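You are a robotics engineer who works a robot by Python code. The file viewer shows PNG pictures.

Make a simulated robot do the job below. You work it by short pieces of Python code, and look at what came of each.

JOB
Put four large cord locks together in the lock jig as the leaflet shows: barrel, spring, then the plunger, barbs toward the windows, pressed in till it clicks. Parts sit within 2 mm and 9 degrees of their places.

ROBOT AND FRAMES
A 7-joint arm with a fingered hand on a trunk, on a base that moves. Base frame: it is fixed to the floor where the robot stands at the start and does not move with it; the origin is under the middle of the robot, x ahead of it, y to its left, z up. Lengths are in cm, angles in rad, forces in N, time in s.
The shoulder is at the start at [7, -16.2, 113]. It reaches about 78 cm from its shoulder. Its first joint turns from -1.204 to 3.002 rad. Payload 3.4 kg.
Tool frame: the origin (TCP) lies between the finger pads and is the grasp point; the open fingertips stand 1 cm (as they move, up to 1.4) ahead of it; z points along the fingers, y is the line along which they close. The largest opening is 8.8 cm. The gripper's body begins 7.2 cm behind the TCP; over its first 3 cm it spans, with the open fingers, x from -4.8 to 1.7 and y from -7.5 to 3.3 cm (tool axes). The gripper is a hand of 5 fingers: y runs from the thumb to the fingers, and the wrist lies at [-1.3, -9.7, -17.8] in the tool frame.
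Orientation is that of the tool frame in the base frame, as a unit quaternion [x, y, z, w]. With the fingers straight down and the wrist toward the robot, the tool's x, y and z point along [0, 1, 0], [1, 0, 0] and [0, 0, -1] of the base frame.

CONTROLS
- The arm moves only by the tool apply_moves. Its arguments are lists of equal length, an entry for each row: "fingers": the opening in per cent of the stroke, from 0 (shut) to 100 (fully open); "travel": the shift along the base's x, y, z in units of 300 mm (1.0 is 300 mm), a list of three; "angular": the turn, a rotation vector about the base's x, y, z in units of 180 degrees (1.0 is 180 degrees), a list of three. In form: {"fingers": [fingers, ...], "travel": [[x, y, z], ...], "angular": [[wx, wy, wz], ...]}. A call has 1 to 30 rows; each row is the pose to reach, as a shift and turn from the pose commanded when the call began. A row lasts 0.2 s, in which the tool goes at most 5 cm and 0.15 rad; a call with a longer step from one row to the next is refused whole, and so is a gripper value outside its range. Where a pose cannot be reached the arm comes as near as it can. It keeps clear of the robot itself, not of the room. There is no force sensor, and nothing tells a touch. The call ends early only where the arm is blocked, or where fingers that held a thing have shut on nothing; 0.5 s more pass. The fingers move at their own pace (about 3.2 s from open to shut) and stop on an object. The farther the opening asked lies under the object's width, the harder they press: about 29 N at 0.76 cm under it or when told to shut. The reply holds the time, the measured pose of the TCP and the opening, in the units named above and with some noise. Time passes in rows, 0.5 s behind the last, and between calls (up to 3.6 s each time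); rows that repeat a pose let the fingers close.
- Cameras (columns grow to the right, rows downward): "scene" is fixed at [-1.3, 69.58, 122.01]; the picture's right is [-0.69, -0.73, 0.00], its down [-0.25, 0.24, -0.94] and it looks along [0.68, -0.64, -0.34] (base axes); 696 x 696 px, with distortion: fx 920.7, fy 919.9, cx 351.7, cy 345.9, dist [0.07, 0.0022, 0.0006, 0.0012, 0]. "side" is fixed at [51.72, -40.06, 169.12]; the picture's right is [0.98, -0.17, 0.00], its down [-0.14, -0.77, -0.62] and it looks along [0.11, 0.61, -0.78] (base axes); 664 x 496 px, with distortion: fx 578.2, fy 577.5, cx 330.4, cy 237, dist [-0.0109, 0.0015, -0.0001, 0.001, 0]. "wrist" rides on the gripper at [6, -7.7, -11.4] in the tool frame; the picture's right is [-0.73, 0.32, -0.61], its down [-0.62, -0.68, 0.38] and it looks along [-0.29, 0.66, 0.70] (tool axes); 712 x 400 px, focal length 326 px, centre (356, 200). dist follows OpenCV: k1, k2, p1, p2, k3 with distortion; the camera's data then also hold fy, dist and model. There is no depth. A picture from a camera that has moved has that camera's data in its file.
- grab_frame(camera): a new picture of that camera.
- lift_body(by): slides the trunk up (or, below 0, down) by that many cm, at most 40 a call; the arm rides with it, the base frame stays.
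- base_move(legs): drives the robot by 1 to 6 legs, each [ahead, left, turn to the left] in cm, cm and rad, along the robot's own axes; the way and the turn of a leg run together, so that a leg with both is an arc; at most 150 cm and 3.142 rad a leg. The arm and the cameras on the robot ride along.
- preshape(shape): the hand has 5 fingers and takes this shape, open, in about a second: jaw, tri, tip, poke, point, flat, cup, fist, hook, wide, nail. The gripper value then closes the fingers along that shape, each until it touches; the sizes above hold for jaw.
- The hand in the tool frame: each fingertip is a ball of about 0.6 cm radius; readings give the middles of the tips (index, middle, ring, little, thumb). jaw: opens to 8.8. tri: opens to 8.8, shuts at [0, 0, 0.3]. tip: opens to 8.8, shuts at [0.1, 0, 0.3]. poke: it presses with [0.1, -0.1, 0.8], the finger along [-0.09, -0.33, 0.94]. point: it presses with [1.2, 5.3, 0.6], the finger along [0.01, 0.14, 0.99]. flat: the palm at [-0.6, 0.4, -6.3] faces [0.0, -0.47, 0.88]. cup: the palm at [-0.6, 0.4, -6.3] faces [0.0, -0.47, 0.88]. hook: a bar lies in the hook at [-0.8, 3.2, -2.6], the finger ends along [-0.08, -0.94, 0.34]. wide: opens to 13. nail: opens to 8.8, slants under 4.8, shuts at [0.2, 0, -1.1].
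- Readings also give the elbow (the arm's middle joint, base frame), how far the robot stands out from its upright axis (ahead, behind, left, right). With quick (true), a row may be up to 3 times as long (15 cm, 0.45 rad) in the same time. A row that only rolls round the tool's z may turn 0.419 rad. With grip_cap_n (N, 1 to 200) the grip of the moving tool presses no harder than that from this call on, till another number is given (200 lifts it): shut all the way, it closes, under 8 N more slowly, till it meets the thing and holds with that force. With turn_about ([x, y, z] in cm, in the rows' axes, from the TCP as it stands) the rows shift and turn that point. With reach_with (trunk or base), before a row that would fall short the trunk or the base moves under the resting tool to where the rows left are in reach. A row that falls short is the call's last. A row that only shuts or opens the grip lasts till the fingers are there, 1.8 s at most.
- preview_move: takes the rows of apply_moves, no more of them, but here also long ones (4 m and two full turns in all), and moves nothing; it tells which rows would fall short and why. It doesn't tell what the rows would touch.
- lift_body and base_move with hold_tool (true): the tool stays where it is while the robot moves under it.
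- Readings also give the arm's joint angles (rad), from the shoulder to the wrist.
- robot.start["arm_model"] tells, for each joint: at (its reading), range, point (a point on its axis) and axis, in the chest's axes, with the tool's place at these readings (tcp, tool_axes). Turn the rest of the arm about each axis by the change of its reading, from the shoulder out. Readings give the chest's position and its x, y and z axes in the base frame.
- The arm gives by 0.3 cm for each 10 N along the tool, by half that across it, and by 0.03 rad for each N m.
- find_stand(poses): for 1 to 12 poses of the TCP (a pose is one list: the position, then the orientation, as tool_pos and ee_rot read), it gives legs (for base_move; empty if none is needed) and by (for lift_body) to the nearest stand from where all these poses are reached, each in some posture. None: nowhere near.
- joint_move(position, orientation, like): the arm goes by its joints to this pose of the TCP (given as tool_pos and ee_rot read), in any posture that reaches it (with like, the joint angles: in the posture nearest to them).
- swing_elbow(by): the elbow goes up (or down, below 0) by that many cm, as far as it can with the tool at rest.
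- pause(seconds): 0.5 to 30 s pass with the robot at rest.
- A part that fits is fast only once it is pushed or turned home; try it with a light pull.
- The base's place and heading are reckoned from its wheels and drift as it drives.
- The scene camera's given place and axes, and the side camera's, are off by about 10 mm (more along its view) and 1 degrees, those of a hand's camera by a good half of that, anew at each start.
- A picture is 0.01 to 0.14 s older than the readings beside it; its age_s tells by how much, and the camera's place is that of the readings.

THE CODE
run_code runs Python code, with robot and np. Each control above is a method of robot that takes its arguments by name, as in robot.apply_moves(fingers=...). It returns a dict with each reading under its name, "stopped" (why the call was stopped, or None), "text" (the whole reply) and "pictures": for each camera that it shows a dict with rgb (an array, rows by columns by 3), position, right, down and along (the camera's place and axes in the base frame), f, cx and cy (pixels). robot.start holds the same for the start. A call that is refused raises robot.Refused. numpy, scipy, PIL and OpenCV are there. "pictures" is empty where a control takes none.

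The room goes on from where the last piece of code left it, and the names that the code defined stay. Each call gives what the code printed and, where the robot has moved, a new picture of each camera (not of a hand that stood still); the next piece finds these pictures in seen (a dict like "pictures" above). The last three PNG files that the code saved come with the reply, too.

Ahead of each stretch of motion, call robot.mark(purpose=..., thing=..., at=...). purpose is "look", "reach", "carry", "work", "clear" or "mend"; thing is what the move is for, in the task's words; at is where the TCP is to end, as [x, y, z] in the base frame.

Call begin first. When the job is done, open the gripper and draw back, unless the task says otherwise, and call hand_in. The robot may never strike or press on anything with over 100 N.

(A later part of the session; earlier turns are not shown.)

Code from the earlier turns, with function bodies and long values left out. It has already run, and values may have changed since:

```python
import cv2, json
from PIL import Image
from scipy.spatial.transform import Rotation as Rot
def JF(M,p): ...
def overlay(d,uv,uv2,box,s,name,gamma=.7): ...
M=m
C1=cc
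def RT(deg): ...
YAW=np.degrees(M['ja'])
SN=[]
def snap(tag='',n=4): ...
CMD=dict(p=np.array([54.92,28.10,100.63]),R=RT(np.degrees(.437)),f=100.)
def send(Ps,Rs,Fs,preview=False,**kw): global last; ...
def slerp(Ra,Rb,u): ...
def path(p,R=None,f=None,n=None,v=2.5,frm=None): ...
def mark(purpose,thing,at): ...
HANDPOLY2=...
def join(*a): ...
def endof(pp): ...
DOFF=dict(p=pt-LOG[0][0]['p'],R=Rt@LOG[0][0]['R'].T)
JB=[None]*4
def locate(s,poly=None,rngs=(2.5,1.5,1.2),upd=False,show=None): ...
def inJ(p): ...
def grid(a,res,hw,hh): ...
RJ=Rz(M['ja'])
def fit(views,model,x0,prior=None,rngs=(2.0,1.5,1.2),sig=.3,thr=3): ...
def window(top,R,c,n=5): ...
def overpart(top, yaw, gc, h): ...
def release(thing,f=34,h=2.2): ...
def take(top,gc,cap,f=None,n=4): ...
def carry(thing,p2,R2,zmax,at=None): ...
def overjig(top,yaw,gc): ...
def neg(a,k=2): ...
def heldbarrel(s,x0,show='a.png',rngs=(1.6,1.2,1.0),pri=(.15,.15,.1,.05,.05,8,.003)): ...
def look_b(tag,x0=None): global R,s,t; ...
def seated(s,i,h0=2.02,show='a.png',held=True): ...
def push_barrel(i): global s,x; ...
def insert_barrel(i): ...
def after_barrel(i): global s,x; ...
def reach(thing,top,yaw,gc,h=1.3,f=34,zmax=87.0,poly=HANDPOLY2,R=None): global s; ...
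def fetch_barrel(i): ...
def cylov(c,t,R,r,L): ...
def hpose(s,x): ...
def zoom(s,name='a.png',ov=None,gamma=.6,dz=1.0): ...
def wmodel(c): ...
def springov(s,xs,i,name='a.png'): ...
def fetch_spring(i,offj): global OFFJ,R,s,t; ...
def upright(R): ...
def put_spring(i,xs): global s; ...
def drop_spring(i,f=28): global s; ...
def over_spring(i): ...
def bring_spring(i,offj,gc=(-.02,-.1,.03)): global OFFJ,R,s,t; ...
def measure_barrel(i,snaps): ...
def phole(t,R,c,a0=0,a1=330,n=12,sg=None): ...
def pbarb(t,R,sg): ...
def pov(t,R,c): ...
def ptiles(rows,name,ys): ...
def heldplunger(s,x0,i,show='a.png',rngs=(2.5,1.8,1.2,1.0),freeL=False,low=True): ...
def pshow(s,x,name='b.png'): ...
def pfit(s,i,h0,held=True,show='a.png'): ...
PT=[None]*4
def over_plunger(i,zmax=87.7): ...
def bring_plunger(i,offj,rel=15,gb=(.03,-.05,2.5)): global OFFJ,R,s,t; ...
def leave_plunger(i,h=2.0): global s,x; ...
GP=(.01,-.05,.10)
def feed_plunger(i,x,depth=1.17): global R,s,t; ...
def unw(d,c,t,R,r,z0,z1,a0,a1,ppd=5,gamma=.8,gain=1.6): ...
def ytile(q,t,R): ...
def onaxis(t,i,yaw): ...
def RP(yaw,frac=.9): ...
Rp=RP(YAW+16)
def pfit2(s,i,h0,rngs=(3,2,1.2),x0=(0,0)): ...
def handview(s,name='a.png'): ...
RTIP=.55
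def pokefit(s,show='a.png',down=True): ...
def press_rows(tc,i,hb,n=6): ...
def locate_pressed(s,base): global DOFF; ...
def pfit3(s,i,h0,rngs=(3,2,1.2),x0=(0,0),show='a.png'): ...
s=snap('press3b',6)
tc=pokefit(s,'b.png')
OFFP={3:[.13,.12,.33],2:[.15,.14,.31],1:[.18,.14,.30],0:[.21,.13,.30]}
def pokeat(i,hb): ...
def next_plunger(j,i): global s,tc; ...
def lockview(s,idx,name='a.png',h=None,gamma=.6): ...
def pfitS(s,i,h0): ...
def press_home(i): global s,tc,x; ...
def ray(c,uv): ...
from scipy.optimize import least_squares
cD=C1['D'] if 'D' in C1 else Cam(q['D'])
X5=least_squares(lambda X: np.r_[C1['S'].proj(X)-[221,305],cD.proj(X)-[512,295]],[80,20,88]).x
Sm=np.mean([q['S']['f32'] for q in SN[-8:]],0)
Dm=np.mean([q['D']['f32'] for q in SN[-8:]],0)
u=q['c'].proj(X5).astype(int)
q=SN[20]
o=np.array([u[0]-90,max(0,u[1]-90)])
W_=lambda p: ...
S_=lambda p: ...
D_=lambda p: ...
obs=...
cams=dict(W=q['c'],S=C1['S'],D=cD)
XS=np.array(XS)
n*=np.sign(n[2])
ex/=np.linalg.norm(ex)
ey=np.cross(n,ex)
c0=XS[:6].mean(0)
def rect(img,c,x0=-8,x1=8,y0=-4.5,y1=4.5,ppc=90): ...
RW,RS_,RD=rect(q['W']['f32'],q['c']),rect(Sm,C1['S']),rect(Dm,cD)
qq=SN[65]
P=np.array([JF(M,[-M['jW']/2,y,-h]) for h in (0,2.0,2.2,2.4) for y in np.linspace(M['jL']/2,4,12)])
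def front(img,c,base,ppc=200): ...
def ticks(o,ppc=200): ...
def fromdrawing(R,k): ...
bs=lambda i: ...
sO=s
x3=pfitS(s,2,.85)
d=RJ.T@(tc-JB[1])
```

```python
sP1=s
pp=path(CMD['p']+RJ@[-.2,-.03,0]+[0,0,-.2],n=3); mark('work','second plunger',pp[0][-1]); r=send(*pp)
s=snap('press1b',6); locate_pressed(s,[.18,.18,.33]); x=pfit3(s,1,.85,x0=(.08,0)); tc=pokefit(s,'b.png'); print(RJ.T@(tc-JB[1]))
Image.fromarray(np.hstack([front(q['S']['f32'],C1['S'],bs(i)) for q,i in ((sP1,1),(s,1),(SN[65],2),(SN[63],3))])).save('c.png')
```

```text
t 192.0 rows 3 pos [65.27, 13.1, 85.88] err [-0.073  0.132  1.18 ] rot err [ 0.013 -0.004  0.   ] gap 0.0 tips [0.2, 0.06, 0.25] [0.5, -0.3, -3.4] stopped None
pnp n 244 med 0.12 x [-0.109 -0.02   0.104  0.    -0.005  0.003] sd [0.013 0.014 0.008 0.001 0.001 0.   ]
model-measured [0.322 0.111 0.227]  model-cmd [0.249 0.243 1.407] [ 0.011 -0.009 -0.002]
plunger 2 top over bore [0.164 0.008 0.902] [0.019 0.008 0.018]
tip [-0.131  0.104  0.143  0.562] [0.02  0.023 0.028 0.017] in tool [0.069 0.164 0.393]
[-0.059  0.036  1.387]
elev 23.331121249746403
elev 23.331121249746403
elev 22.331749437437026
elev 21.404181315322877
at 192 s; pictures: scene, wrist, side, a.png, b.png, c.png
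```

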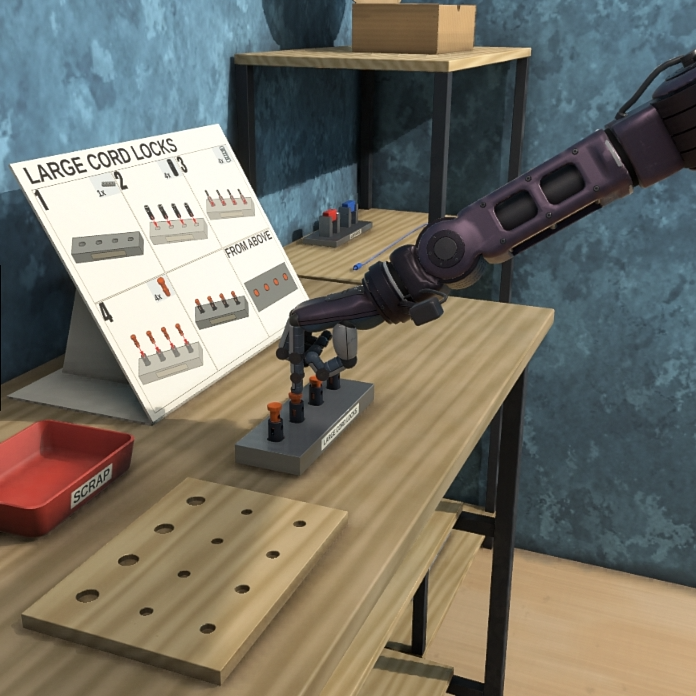

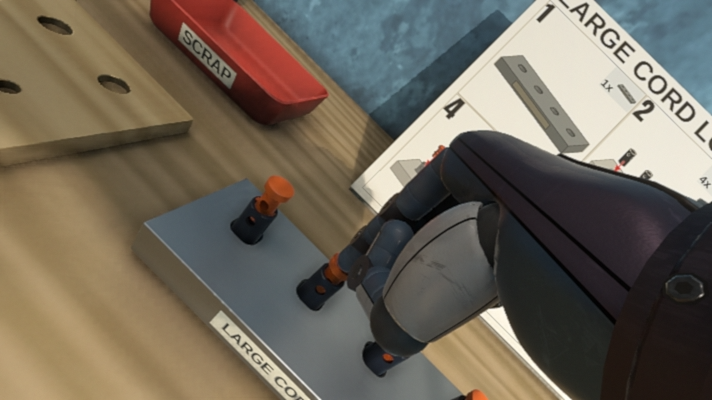

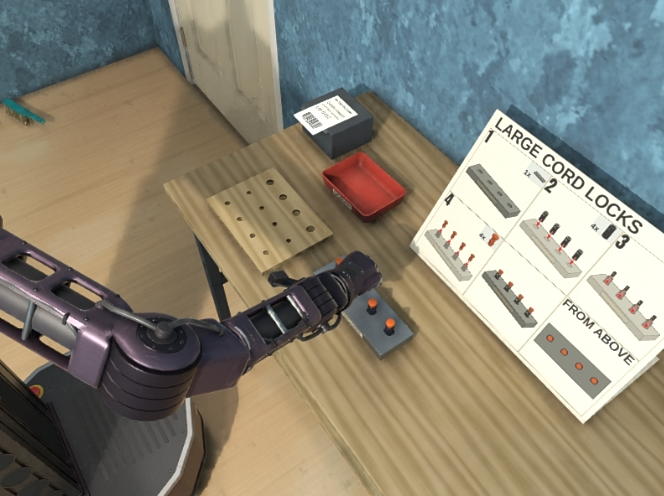

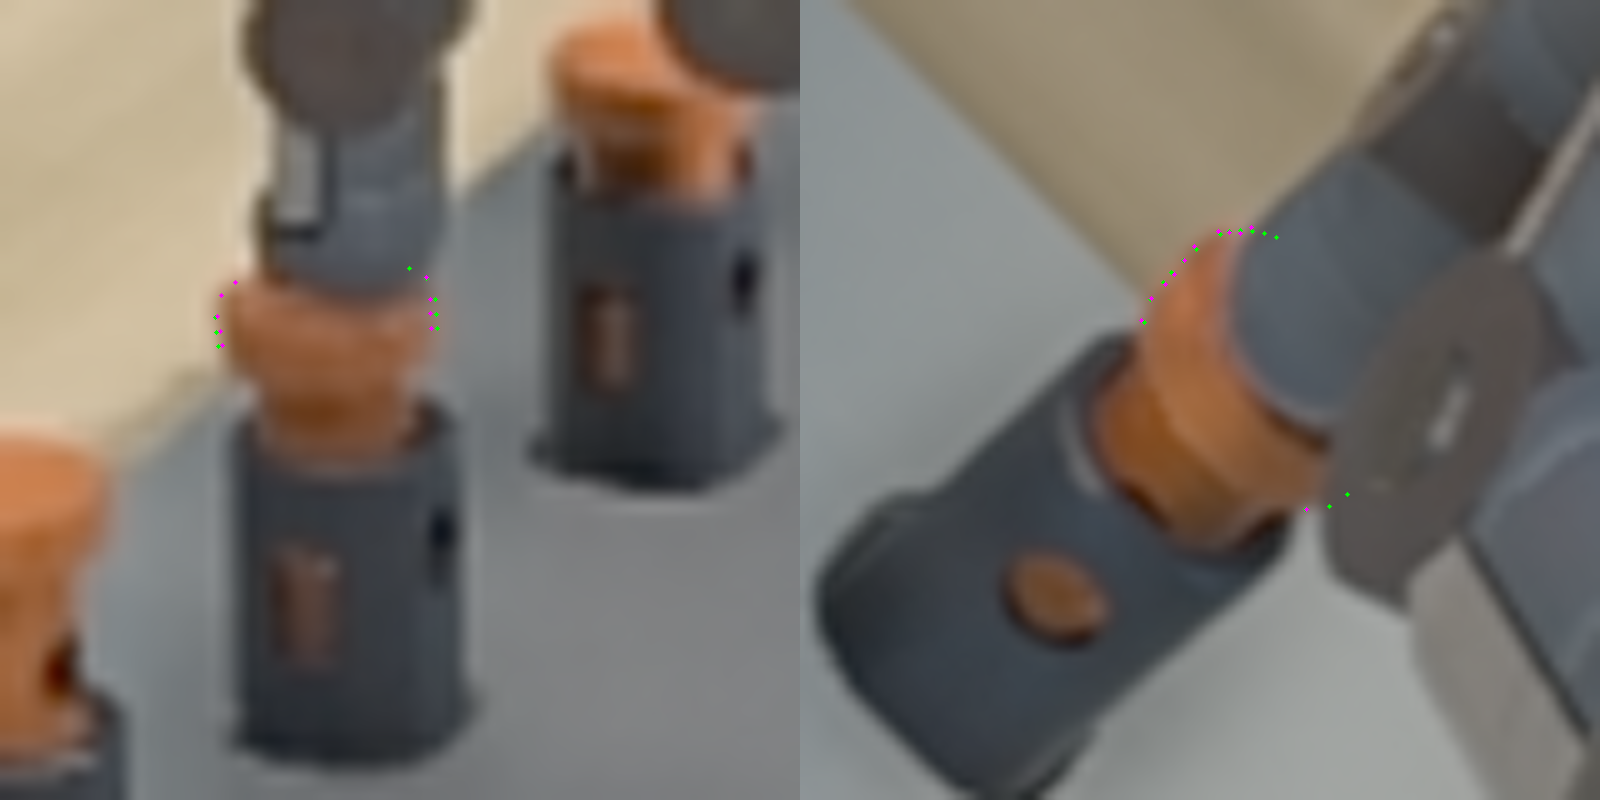

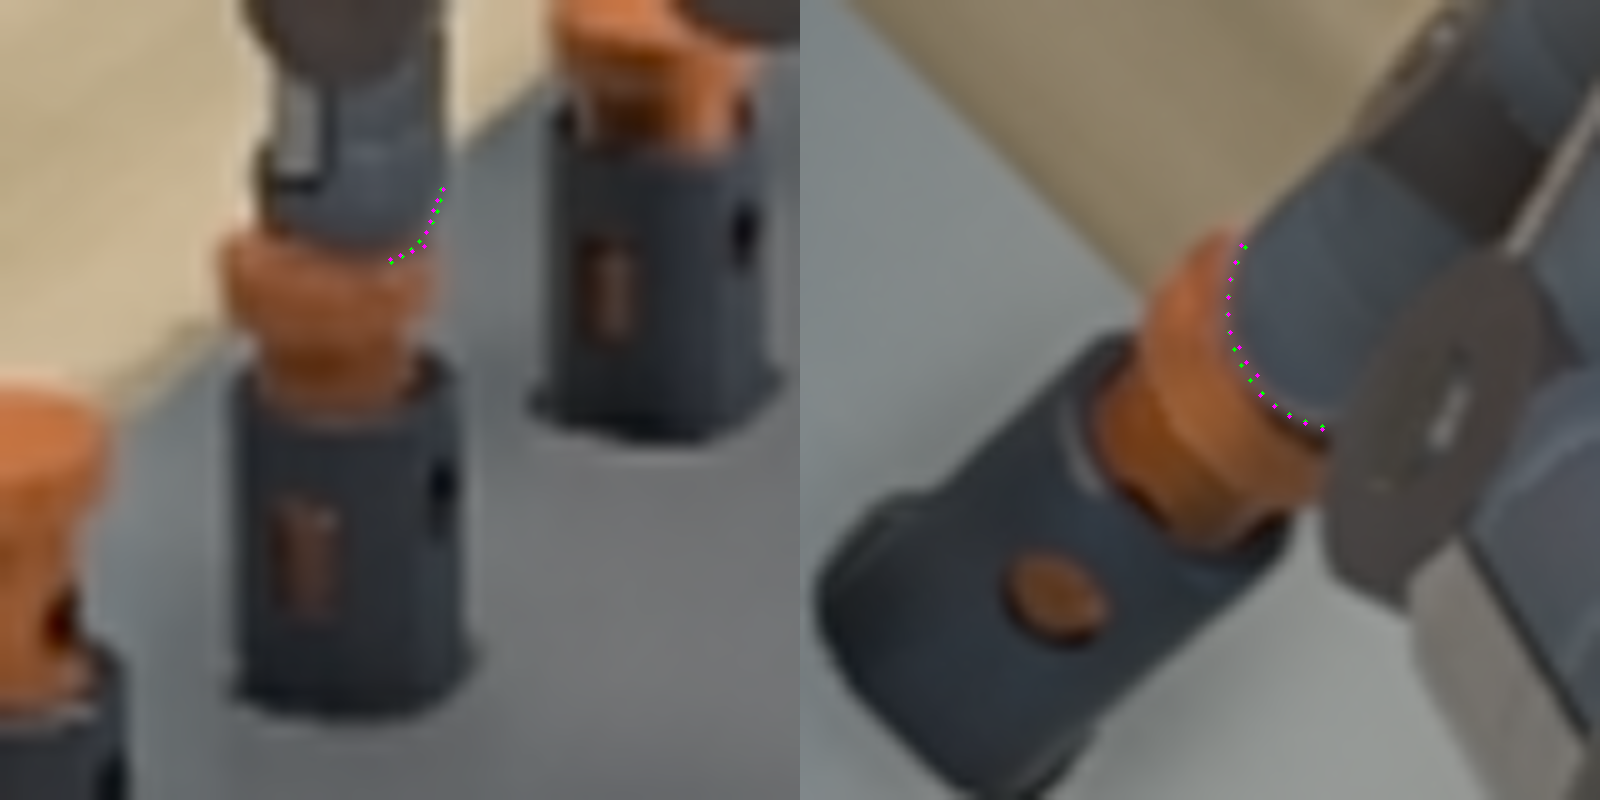

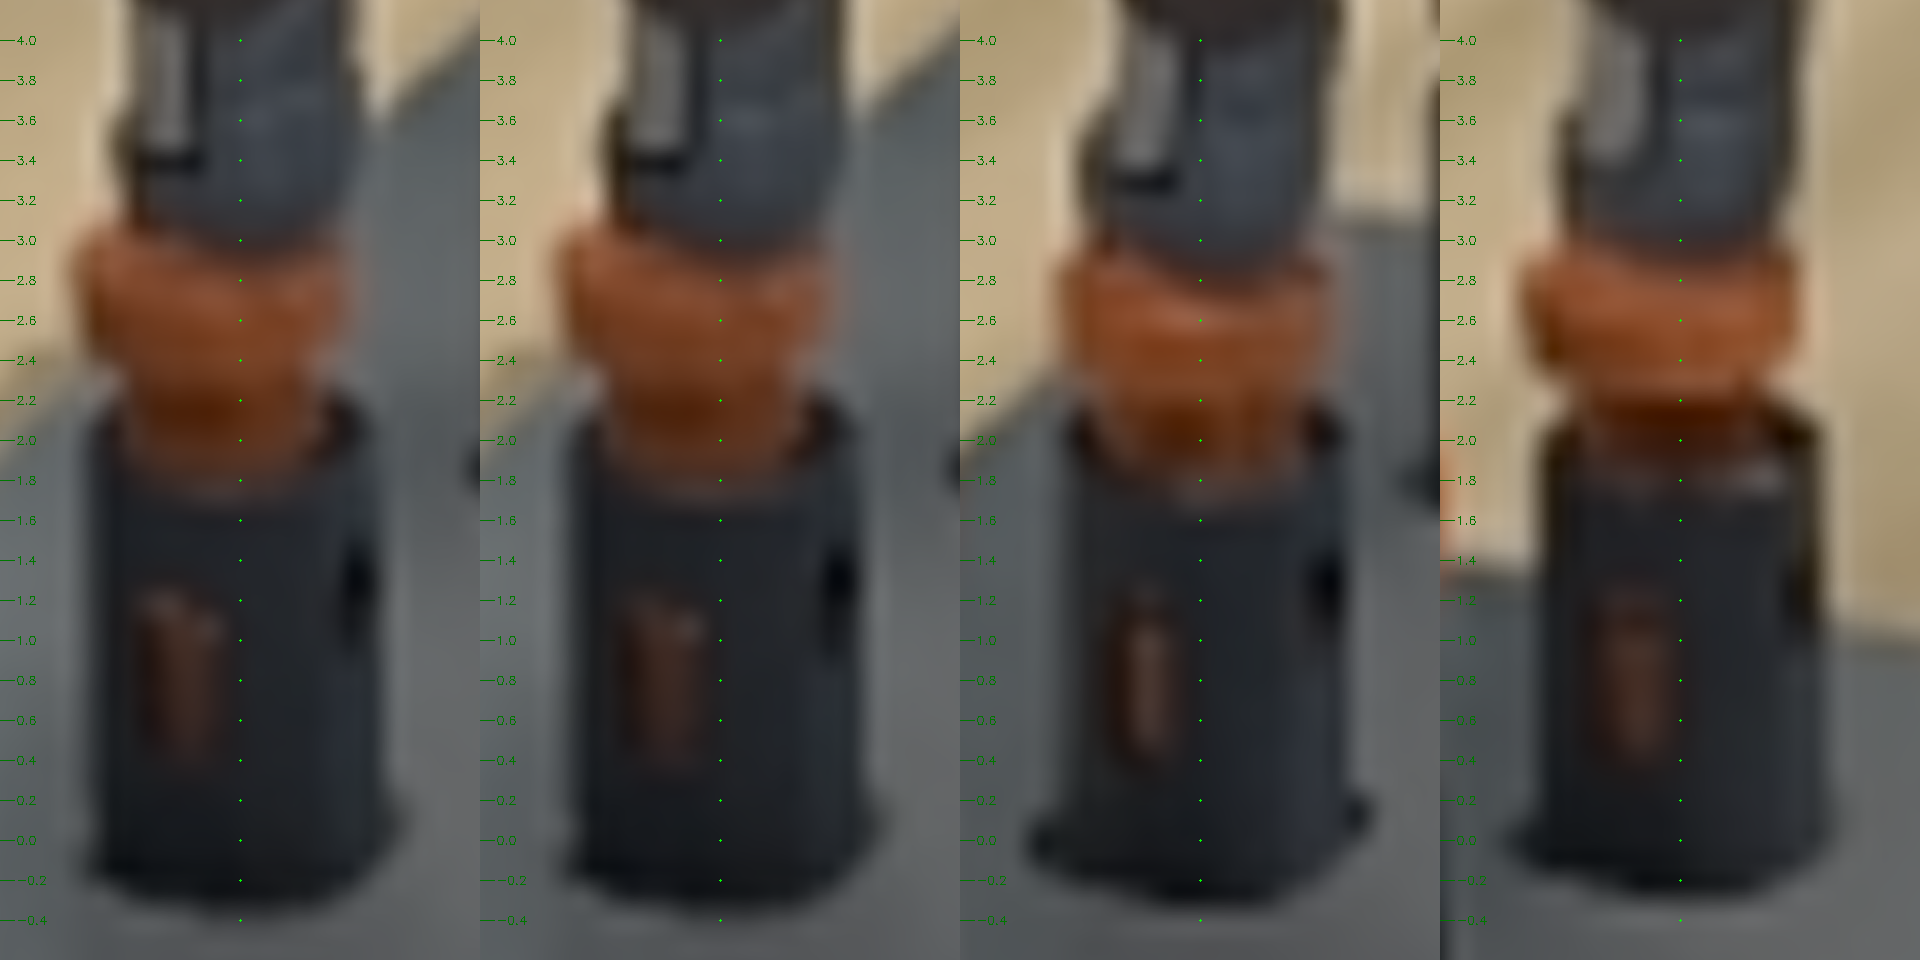

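```python
OFFP[0]=[.18,.13,.28]
x1=pfit2(s,0,1.6,x0=(.1,.05))
next_plunger(1,0); sO=s; x2=pfitS(s,1,.88)
Image.fromarray(np.hstack([front(q['S']['f32'],C1['S'],bs(i)) for q,i in ((s,1),(SN[66],2),(SN[64],3))]+[fromdrawing(RW,1)])).save('a.png'); lockview(s,[1],'c.png')
```

```text
plunger 1 top over bore [0.097 0.038 1.603] [0.014 0.008 0.008]
t 194.3 rows 9 pos [63.48, 17.52, 87.02] err [-0.012  0.035  0.109] rot err [0.    0.006 0.001] gap 0.0 tips [0.24, -0.12, 0.2] [0.5, -0.3, -3.4] stopped None
pnp n 230 med 0.105 x [ 0.01   0.004  0.06  -0.     0.004 -0.002] sd [0.015 0.012 0.012 0.001 0.001 0.   ]
model-measured [0.206 0.143 0.107]  model-cmd [0.194 0.178 0.216] [0.001 0.004 0.002]
tip [-0.11   0.055  0.094  0.557] [0.019 0.021 0.03  0.013] in tool [ 0.13  -0.065  0.294]
tip - bore [-0.202  0.029  2.435]
plunger 2 top (scene only) [-0.011  0.     0.931] [0.016 0.005 0.014]
elev 23.331121249746403
elev 22.331749437437026
elev 21.404181315322877
at 194 s; pictures: scene, wrist, side, b.png, a.png, c.png
```

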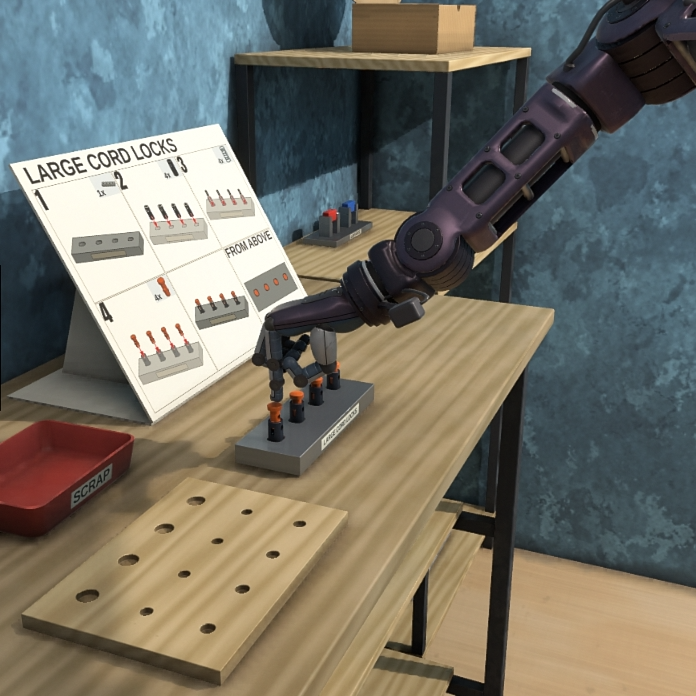

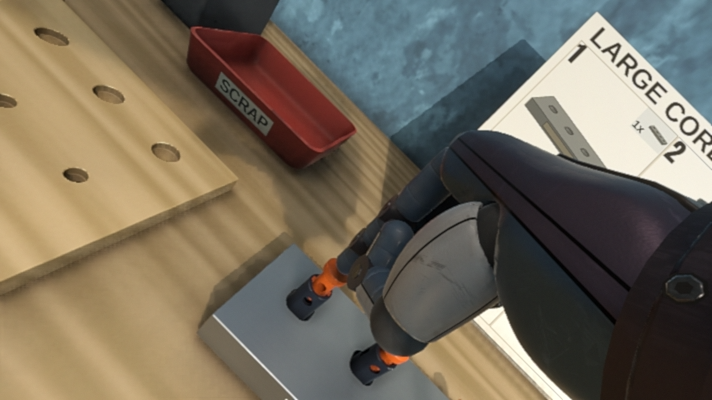

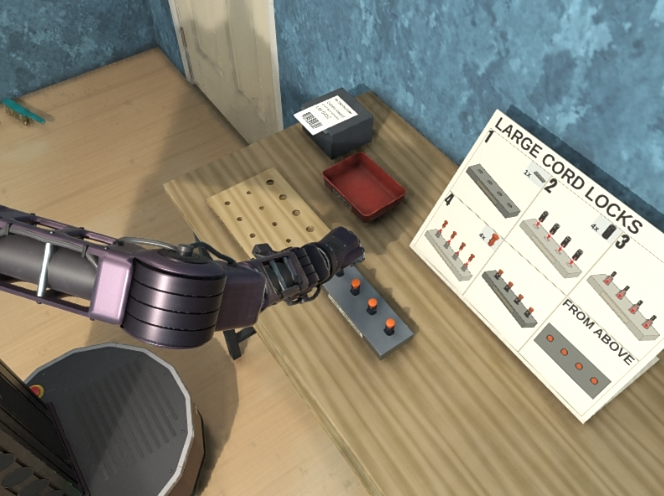

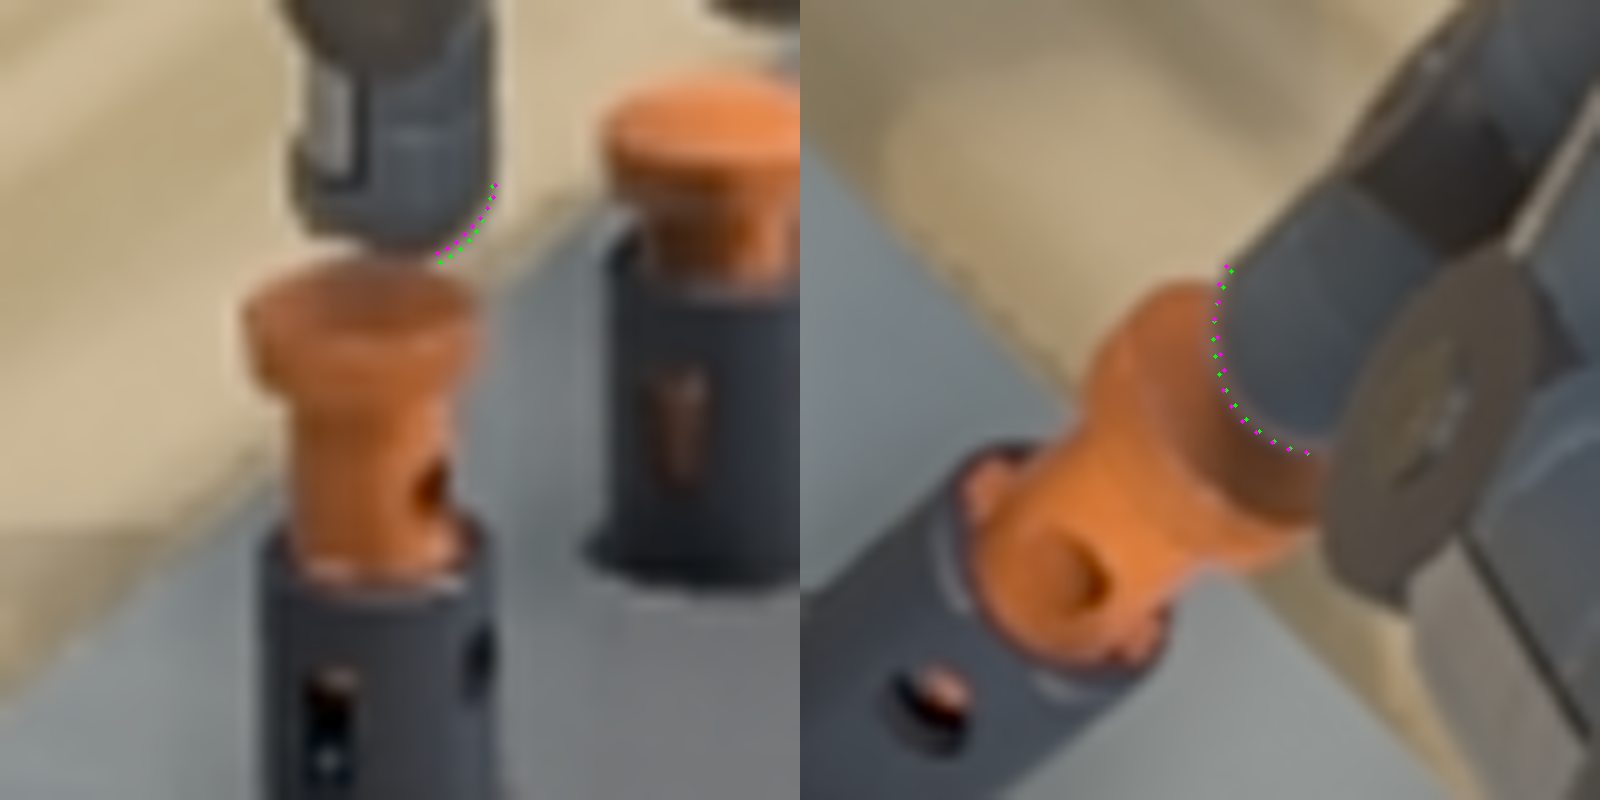

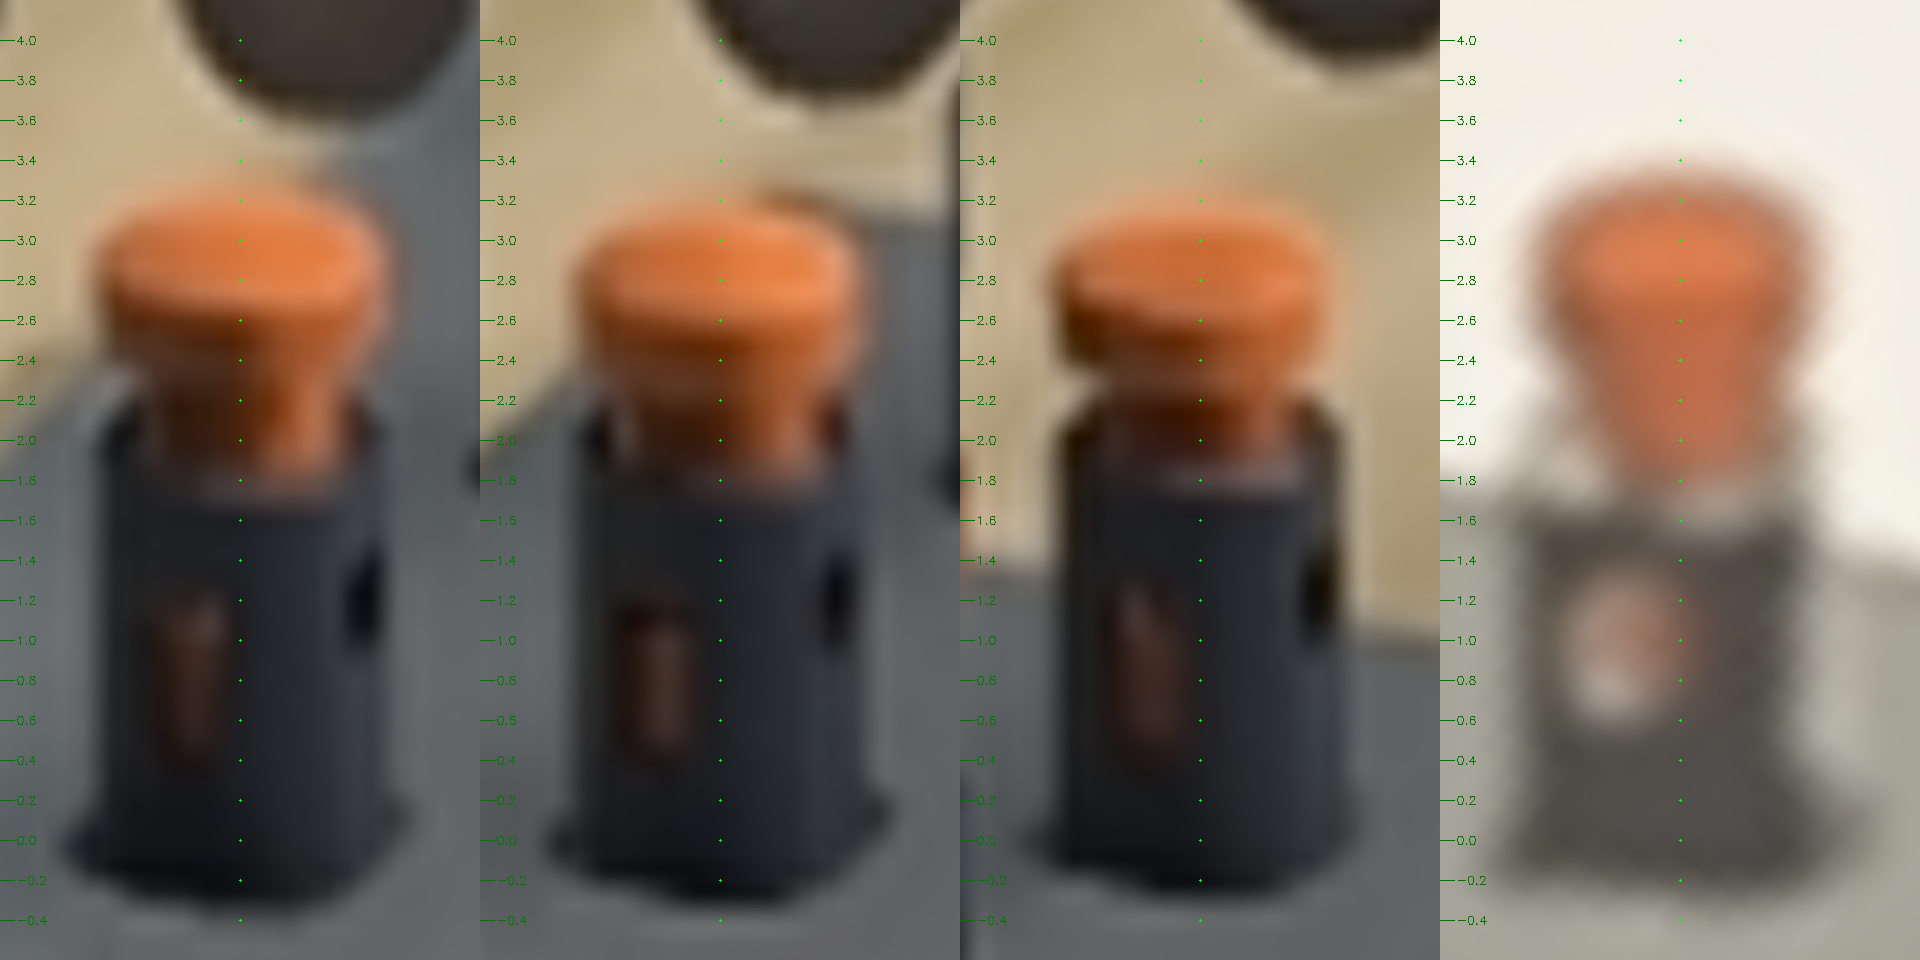

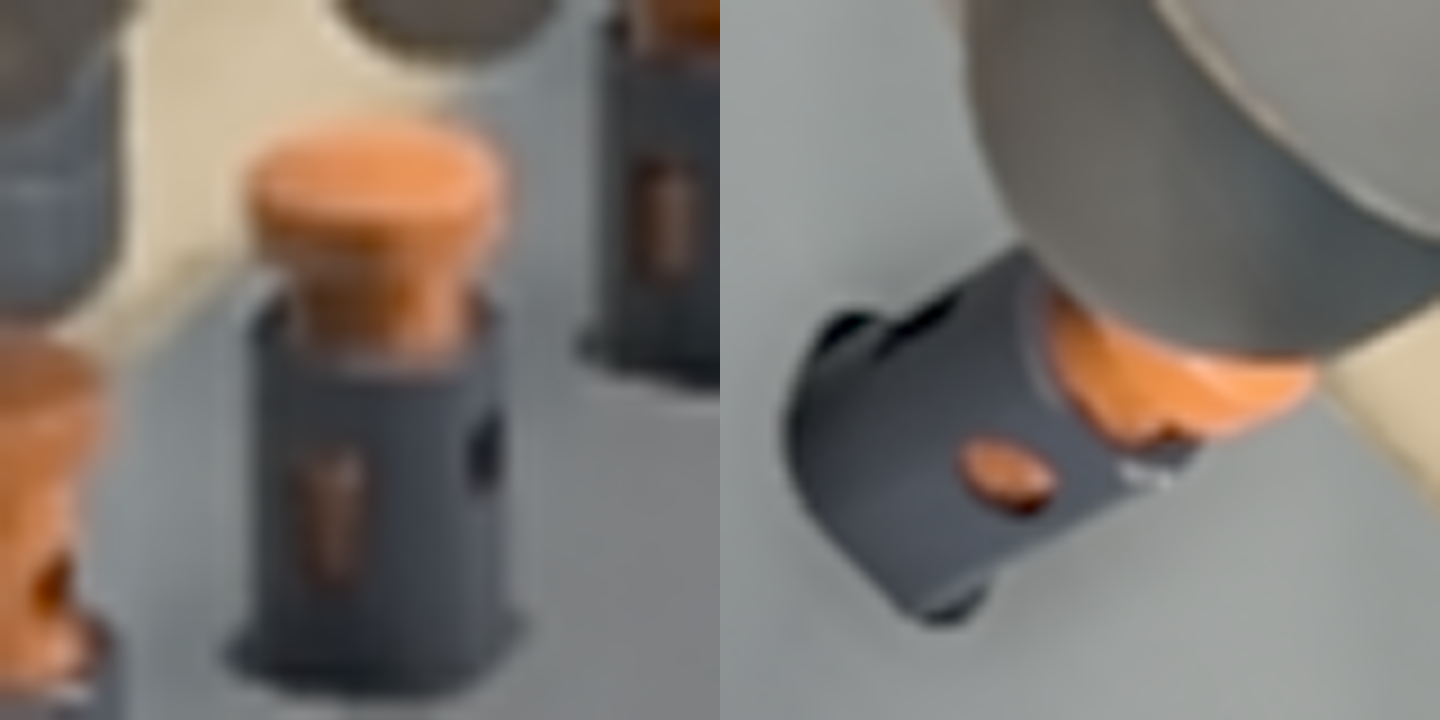

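```python
st=JB[0]+RJ@[-.03,.03,0]; en=JB[0]+RJ@[-.16,0,0]
p1=CMD['p']+np.r_[(st-tc)[:2],-.08]; z2=CMD['p'][2]+JB[0][2]-.1+RTIP-tc[2]
a=path(p1,n=1); pp=join(a,path(np.r_[p1[:2],z2],n=8,frm=endof(a)))
for k,w in enumerate([0,0,.2,.7,1,1,1,1,1]): pp[0][k]=pp[0][k]+(en-st)*w
mark('work','first plunger',pp[0][-1]); send(*pp)
s=snap('press0',6); locate_pressed(s,[.2,.2,.27]); x=pfit3(s,0,.85,x0=(.05,0)); tc=pokefit(s,'b.png'); print(RJ.T@(tc-JB[0]))
Image.fromarray(np.hstack([front(q['S']['f32'],C1['S'],bs(i)) for q,i in ((s,0),(SN[62],3),(SN[63],3),(SN[64],3))])).save('c.png')
```

```text
t 196.5 rows 9 pos [63.44, 17.67, 85.78] err [-0.102  0.194  0.854] rot err [ 0.011 -0.004  0.003] gap 0.0 tips [0.22, 0.06, 0.25] [0.5, -0.3, -3.4] stopped None
pnp n 227 med 0.141 x [-0.108 -0.079  0.064  0.    -0.003  0.001] sd [0.014 0.011 0.009 0.001 0.001 0.   ]
model-measured [0.322 0.116 0.205]  model-cmd [0.22  0.309 1.058] [ 0.01  -0.007  0.001]
plunger 1 top over bore [0.265 0.056 0.869] [0.015 0.008 0.019]
tip [-0.106  0.121  0.052  0.565] [0.027 0.027 0.029 0.021] in tool [0.114 0.181 0.302]
[0.155 0.158 1.36 ]
elev 24.417886967983904
elev 21.404181315322877
elev 21.404181315322877
elev 21.404181315322877
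at 197 s; pictures: scene, wrist, side, a.png, b.png, c.png
```

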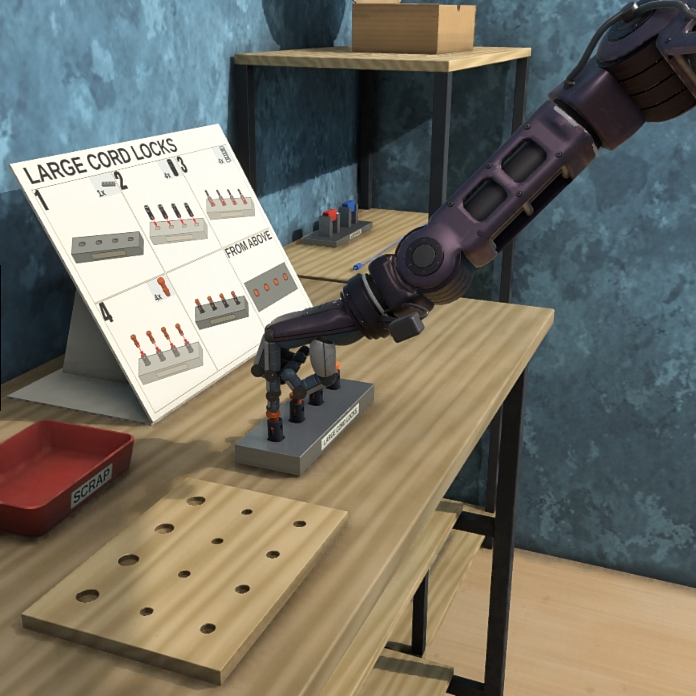

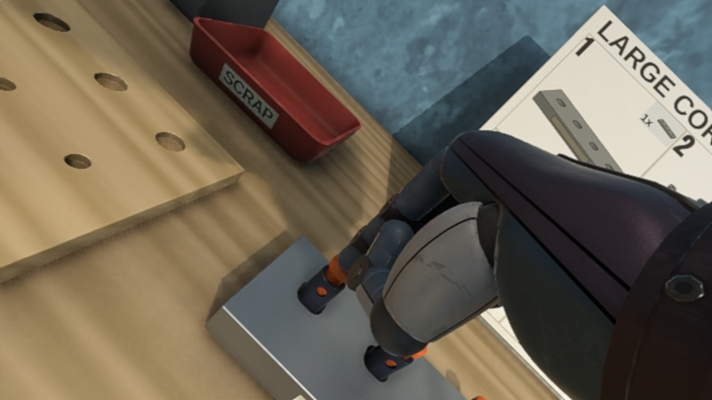

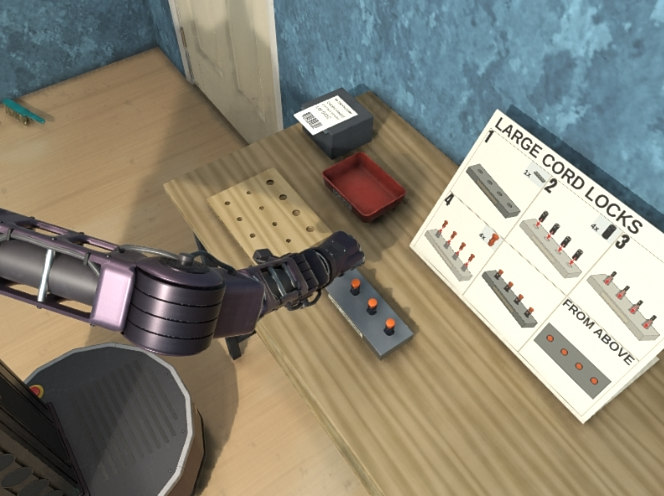

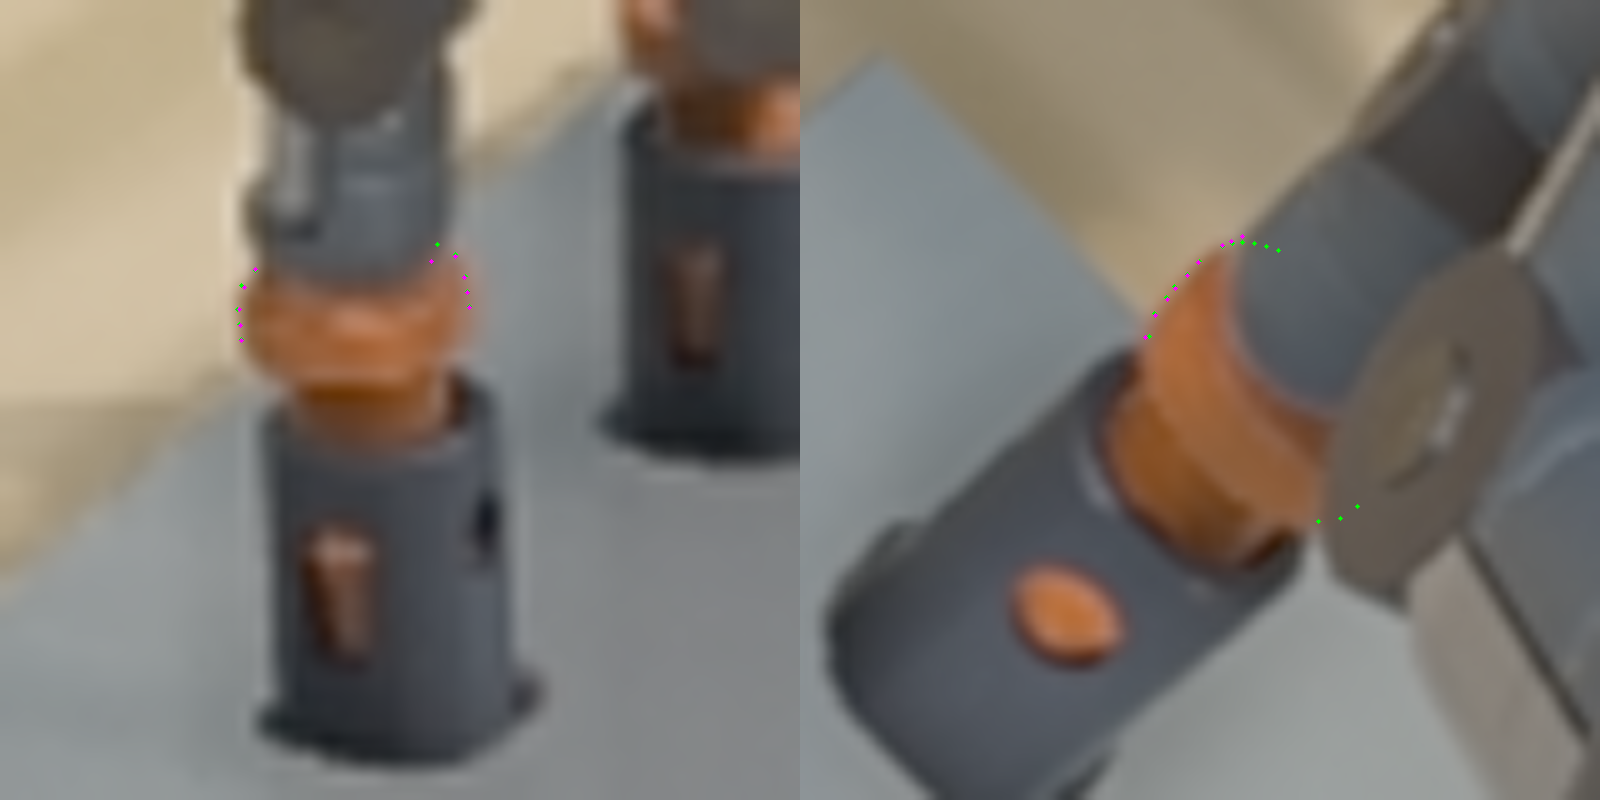

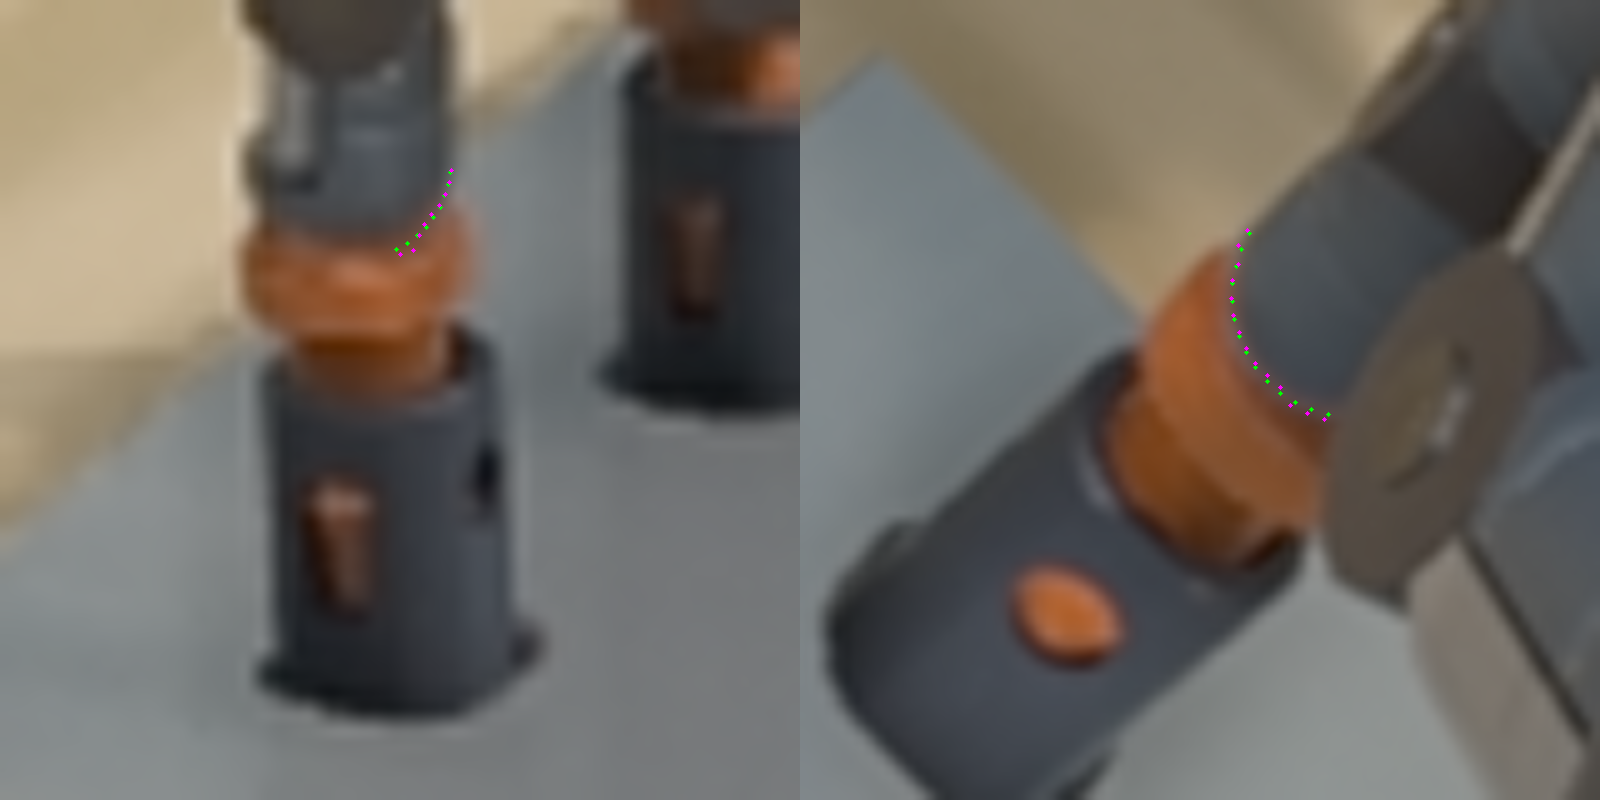

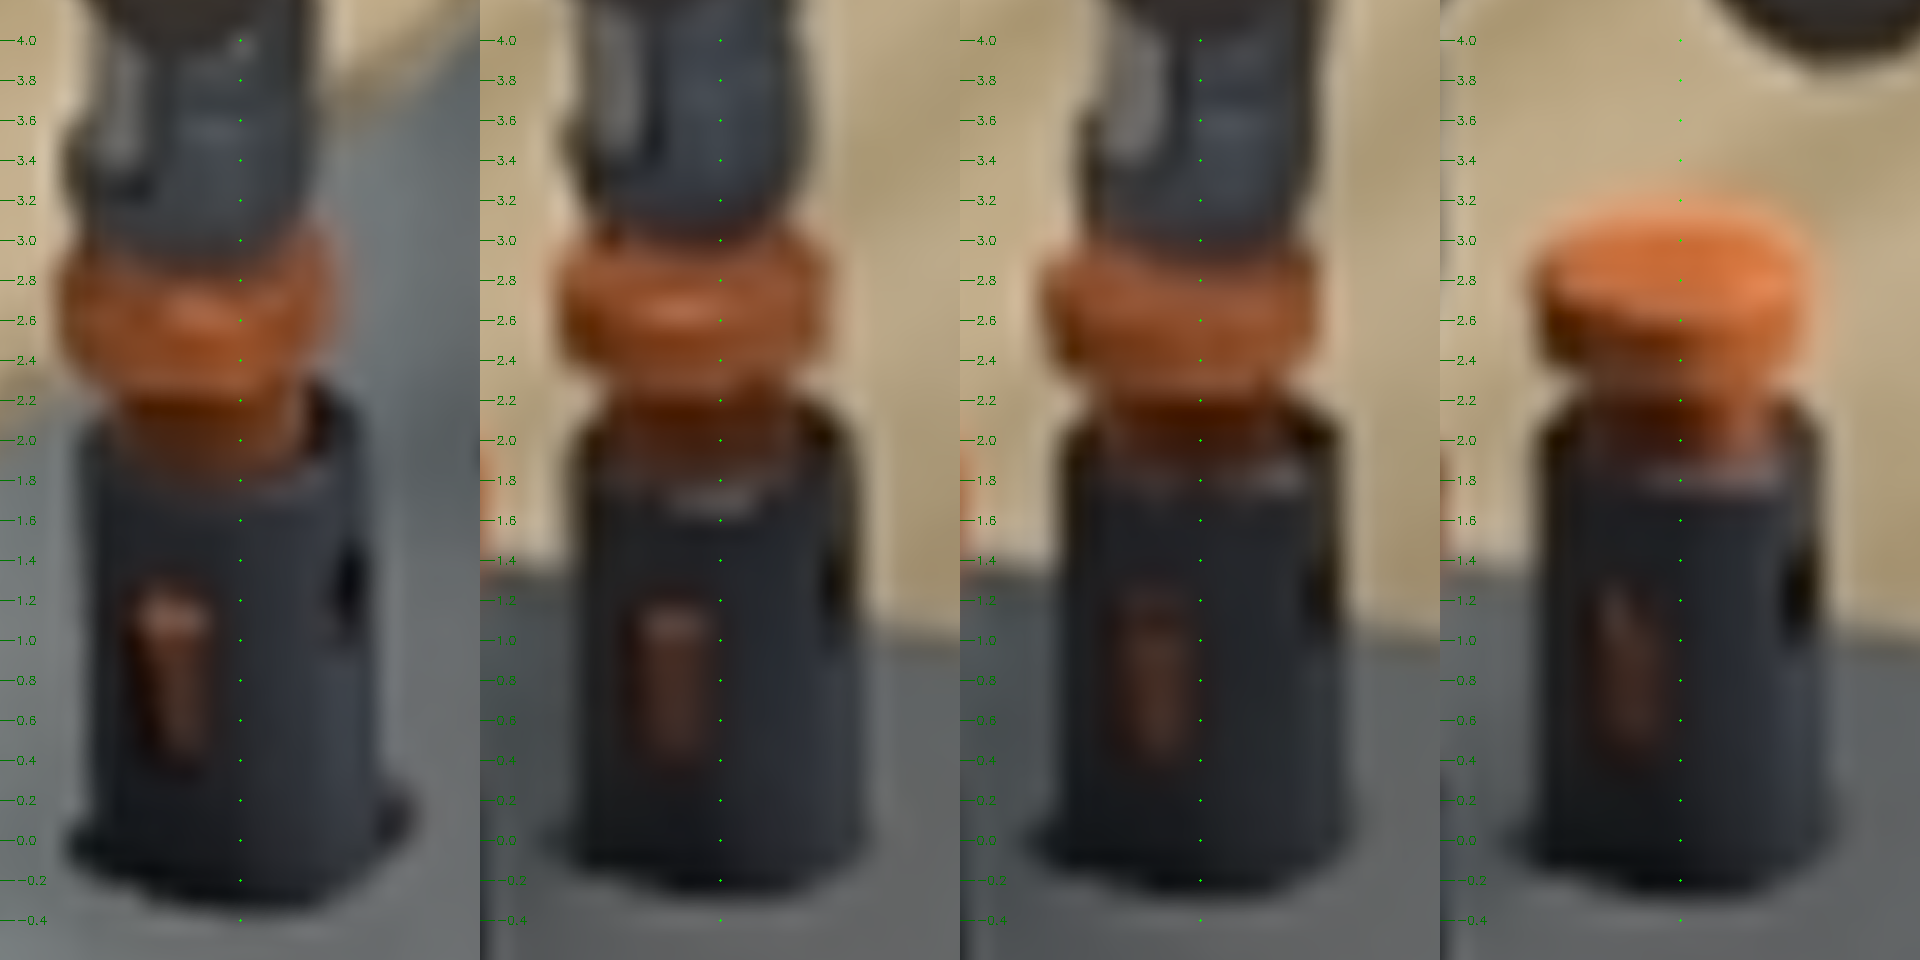

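```python
OFFH={0:[.19,.10,.29],1:[.16,.11,.29],2:[.13,.11,.30],3:[.10,.09,.33]}
p0=CMD['p'].copy(); Rv=RT(YAW+10); pa=np.r_[(p0+RJ@[-.18,-.08,0])[:2],pokeat(0,1.7)[2]]
OFFJ=np.array(OFFH[0]); p2=overjig(JB[0]+[0,0,.9+2.2],YAW+10,GP)
pp=([np.r_[(p0+(pa-p0)*w)[:2],p0[2]+(pa-p0)[2]*u] for w,u in ((.6,.08),(1,.3),(1,.62),(1,1.))],[Rp]*4,[100]*4)
for u,w in((.5,.2),(.85,.55),(1,.87),(1,1)): pp[0].append(pa+(p2-pa)*u); pp[1].append(slerp(Rp,Rv,w)); pp[2].append(100)
print(Rot.from_matrix(Rv@Rp.T).magnitude(),pa,p2); pv=send(*pp,preview=True)['text']; assert pv.startswith('every row'),pv
mark('clear','first plunger',p2); send(*pp)
DOFF.update(p=OFFJ,R=np.eye(3)); s=snap('off0',6); locate(s,HANDPOLY2,upd=True,rngs=(4,2.5,1.5,1.2),show='b.png')
x=pfit2(s,0,.9,x0=(.05,0)); PT[0]=JB[0]+RJ@x
for i in range(4): pfitS(s,i,.88)
lockview(s,[0],'c.png'); Image.fromarray(np.hstack([front(s['S']['f32'],C1['S'],bs(i)) for i in range(4)])).save('a.png')
```

```text
0.3309528369009516 [63.412 17.329 86.661] [63.655 17.773 87.315]
Traceback (most recent call last):
  File "code100", line 6, in <module>
    print(Rot.from_matrix(Rv@Rp.T).magnitude(),pa,p2); pv=send(*pp,preview=True)['text']; assert pv.startswith('every row'),pv
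                                                                                                 ~~~~~~~~~~~~~^^^^^^^^^^^^^
AssertionError: would fall short: row 6, 7, 8 (row 6: joint 3, 5 at its end (1 is at the shoulder); short by 0.2 cm and 0.07 rad; another posture of the arm reaches the last pose; with reach_with the robot looks for a place from which the rows are in reach)
fingertips at the last pose, as now bent (base frame): [[63.5, 18.0, 87.1], [63.8, 17.0, 91.3], [64.3, 15.8, 92.0], [64.7, 14.9, 92.6], [63.0, 18.1, 90.8]]
at 197 s; pictures: scene, wrist, side
```

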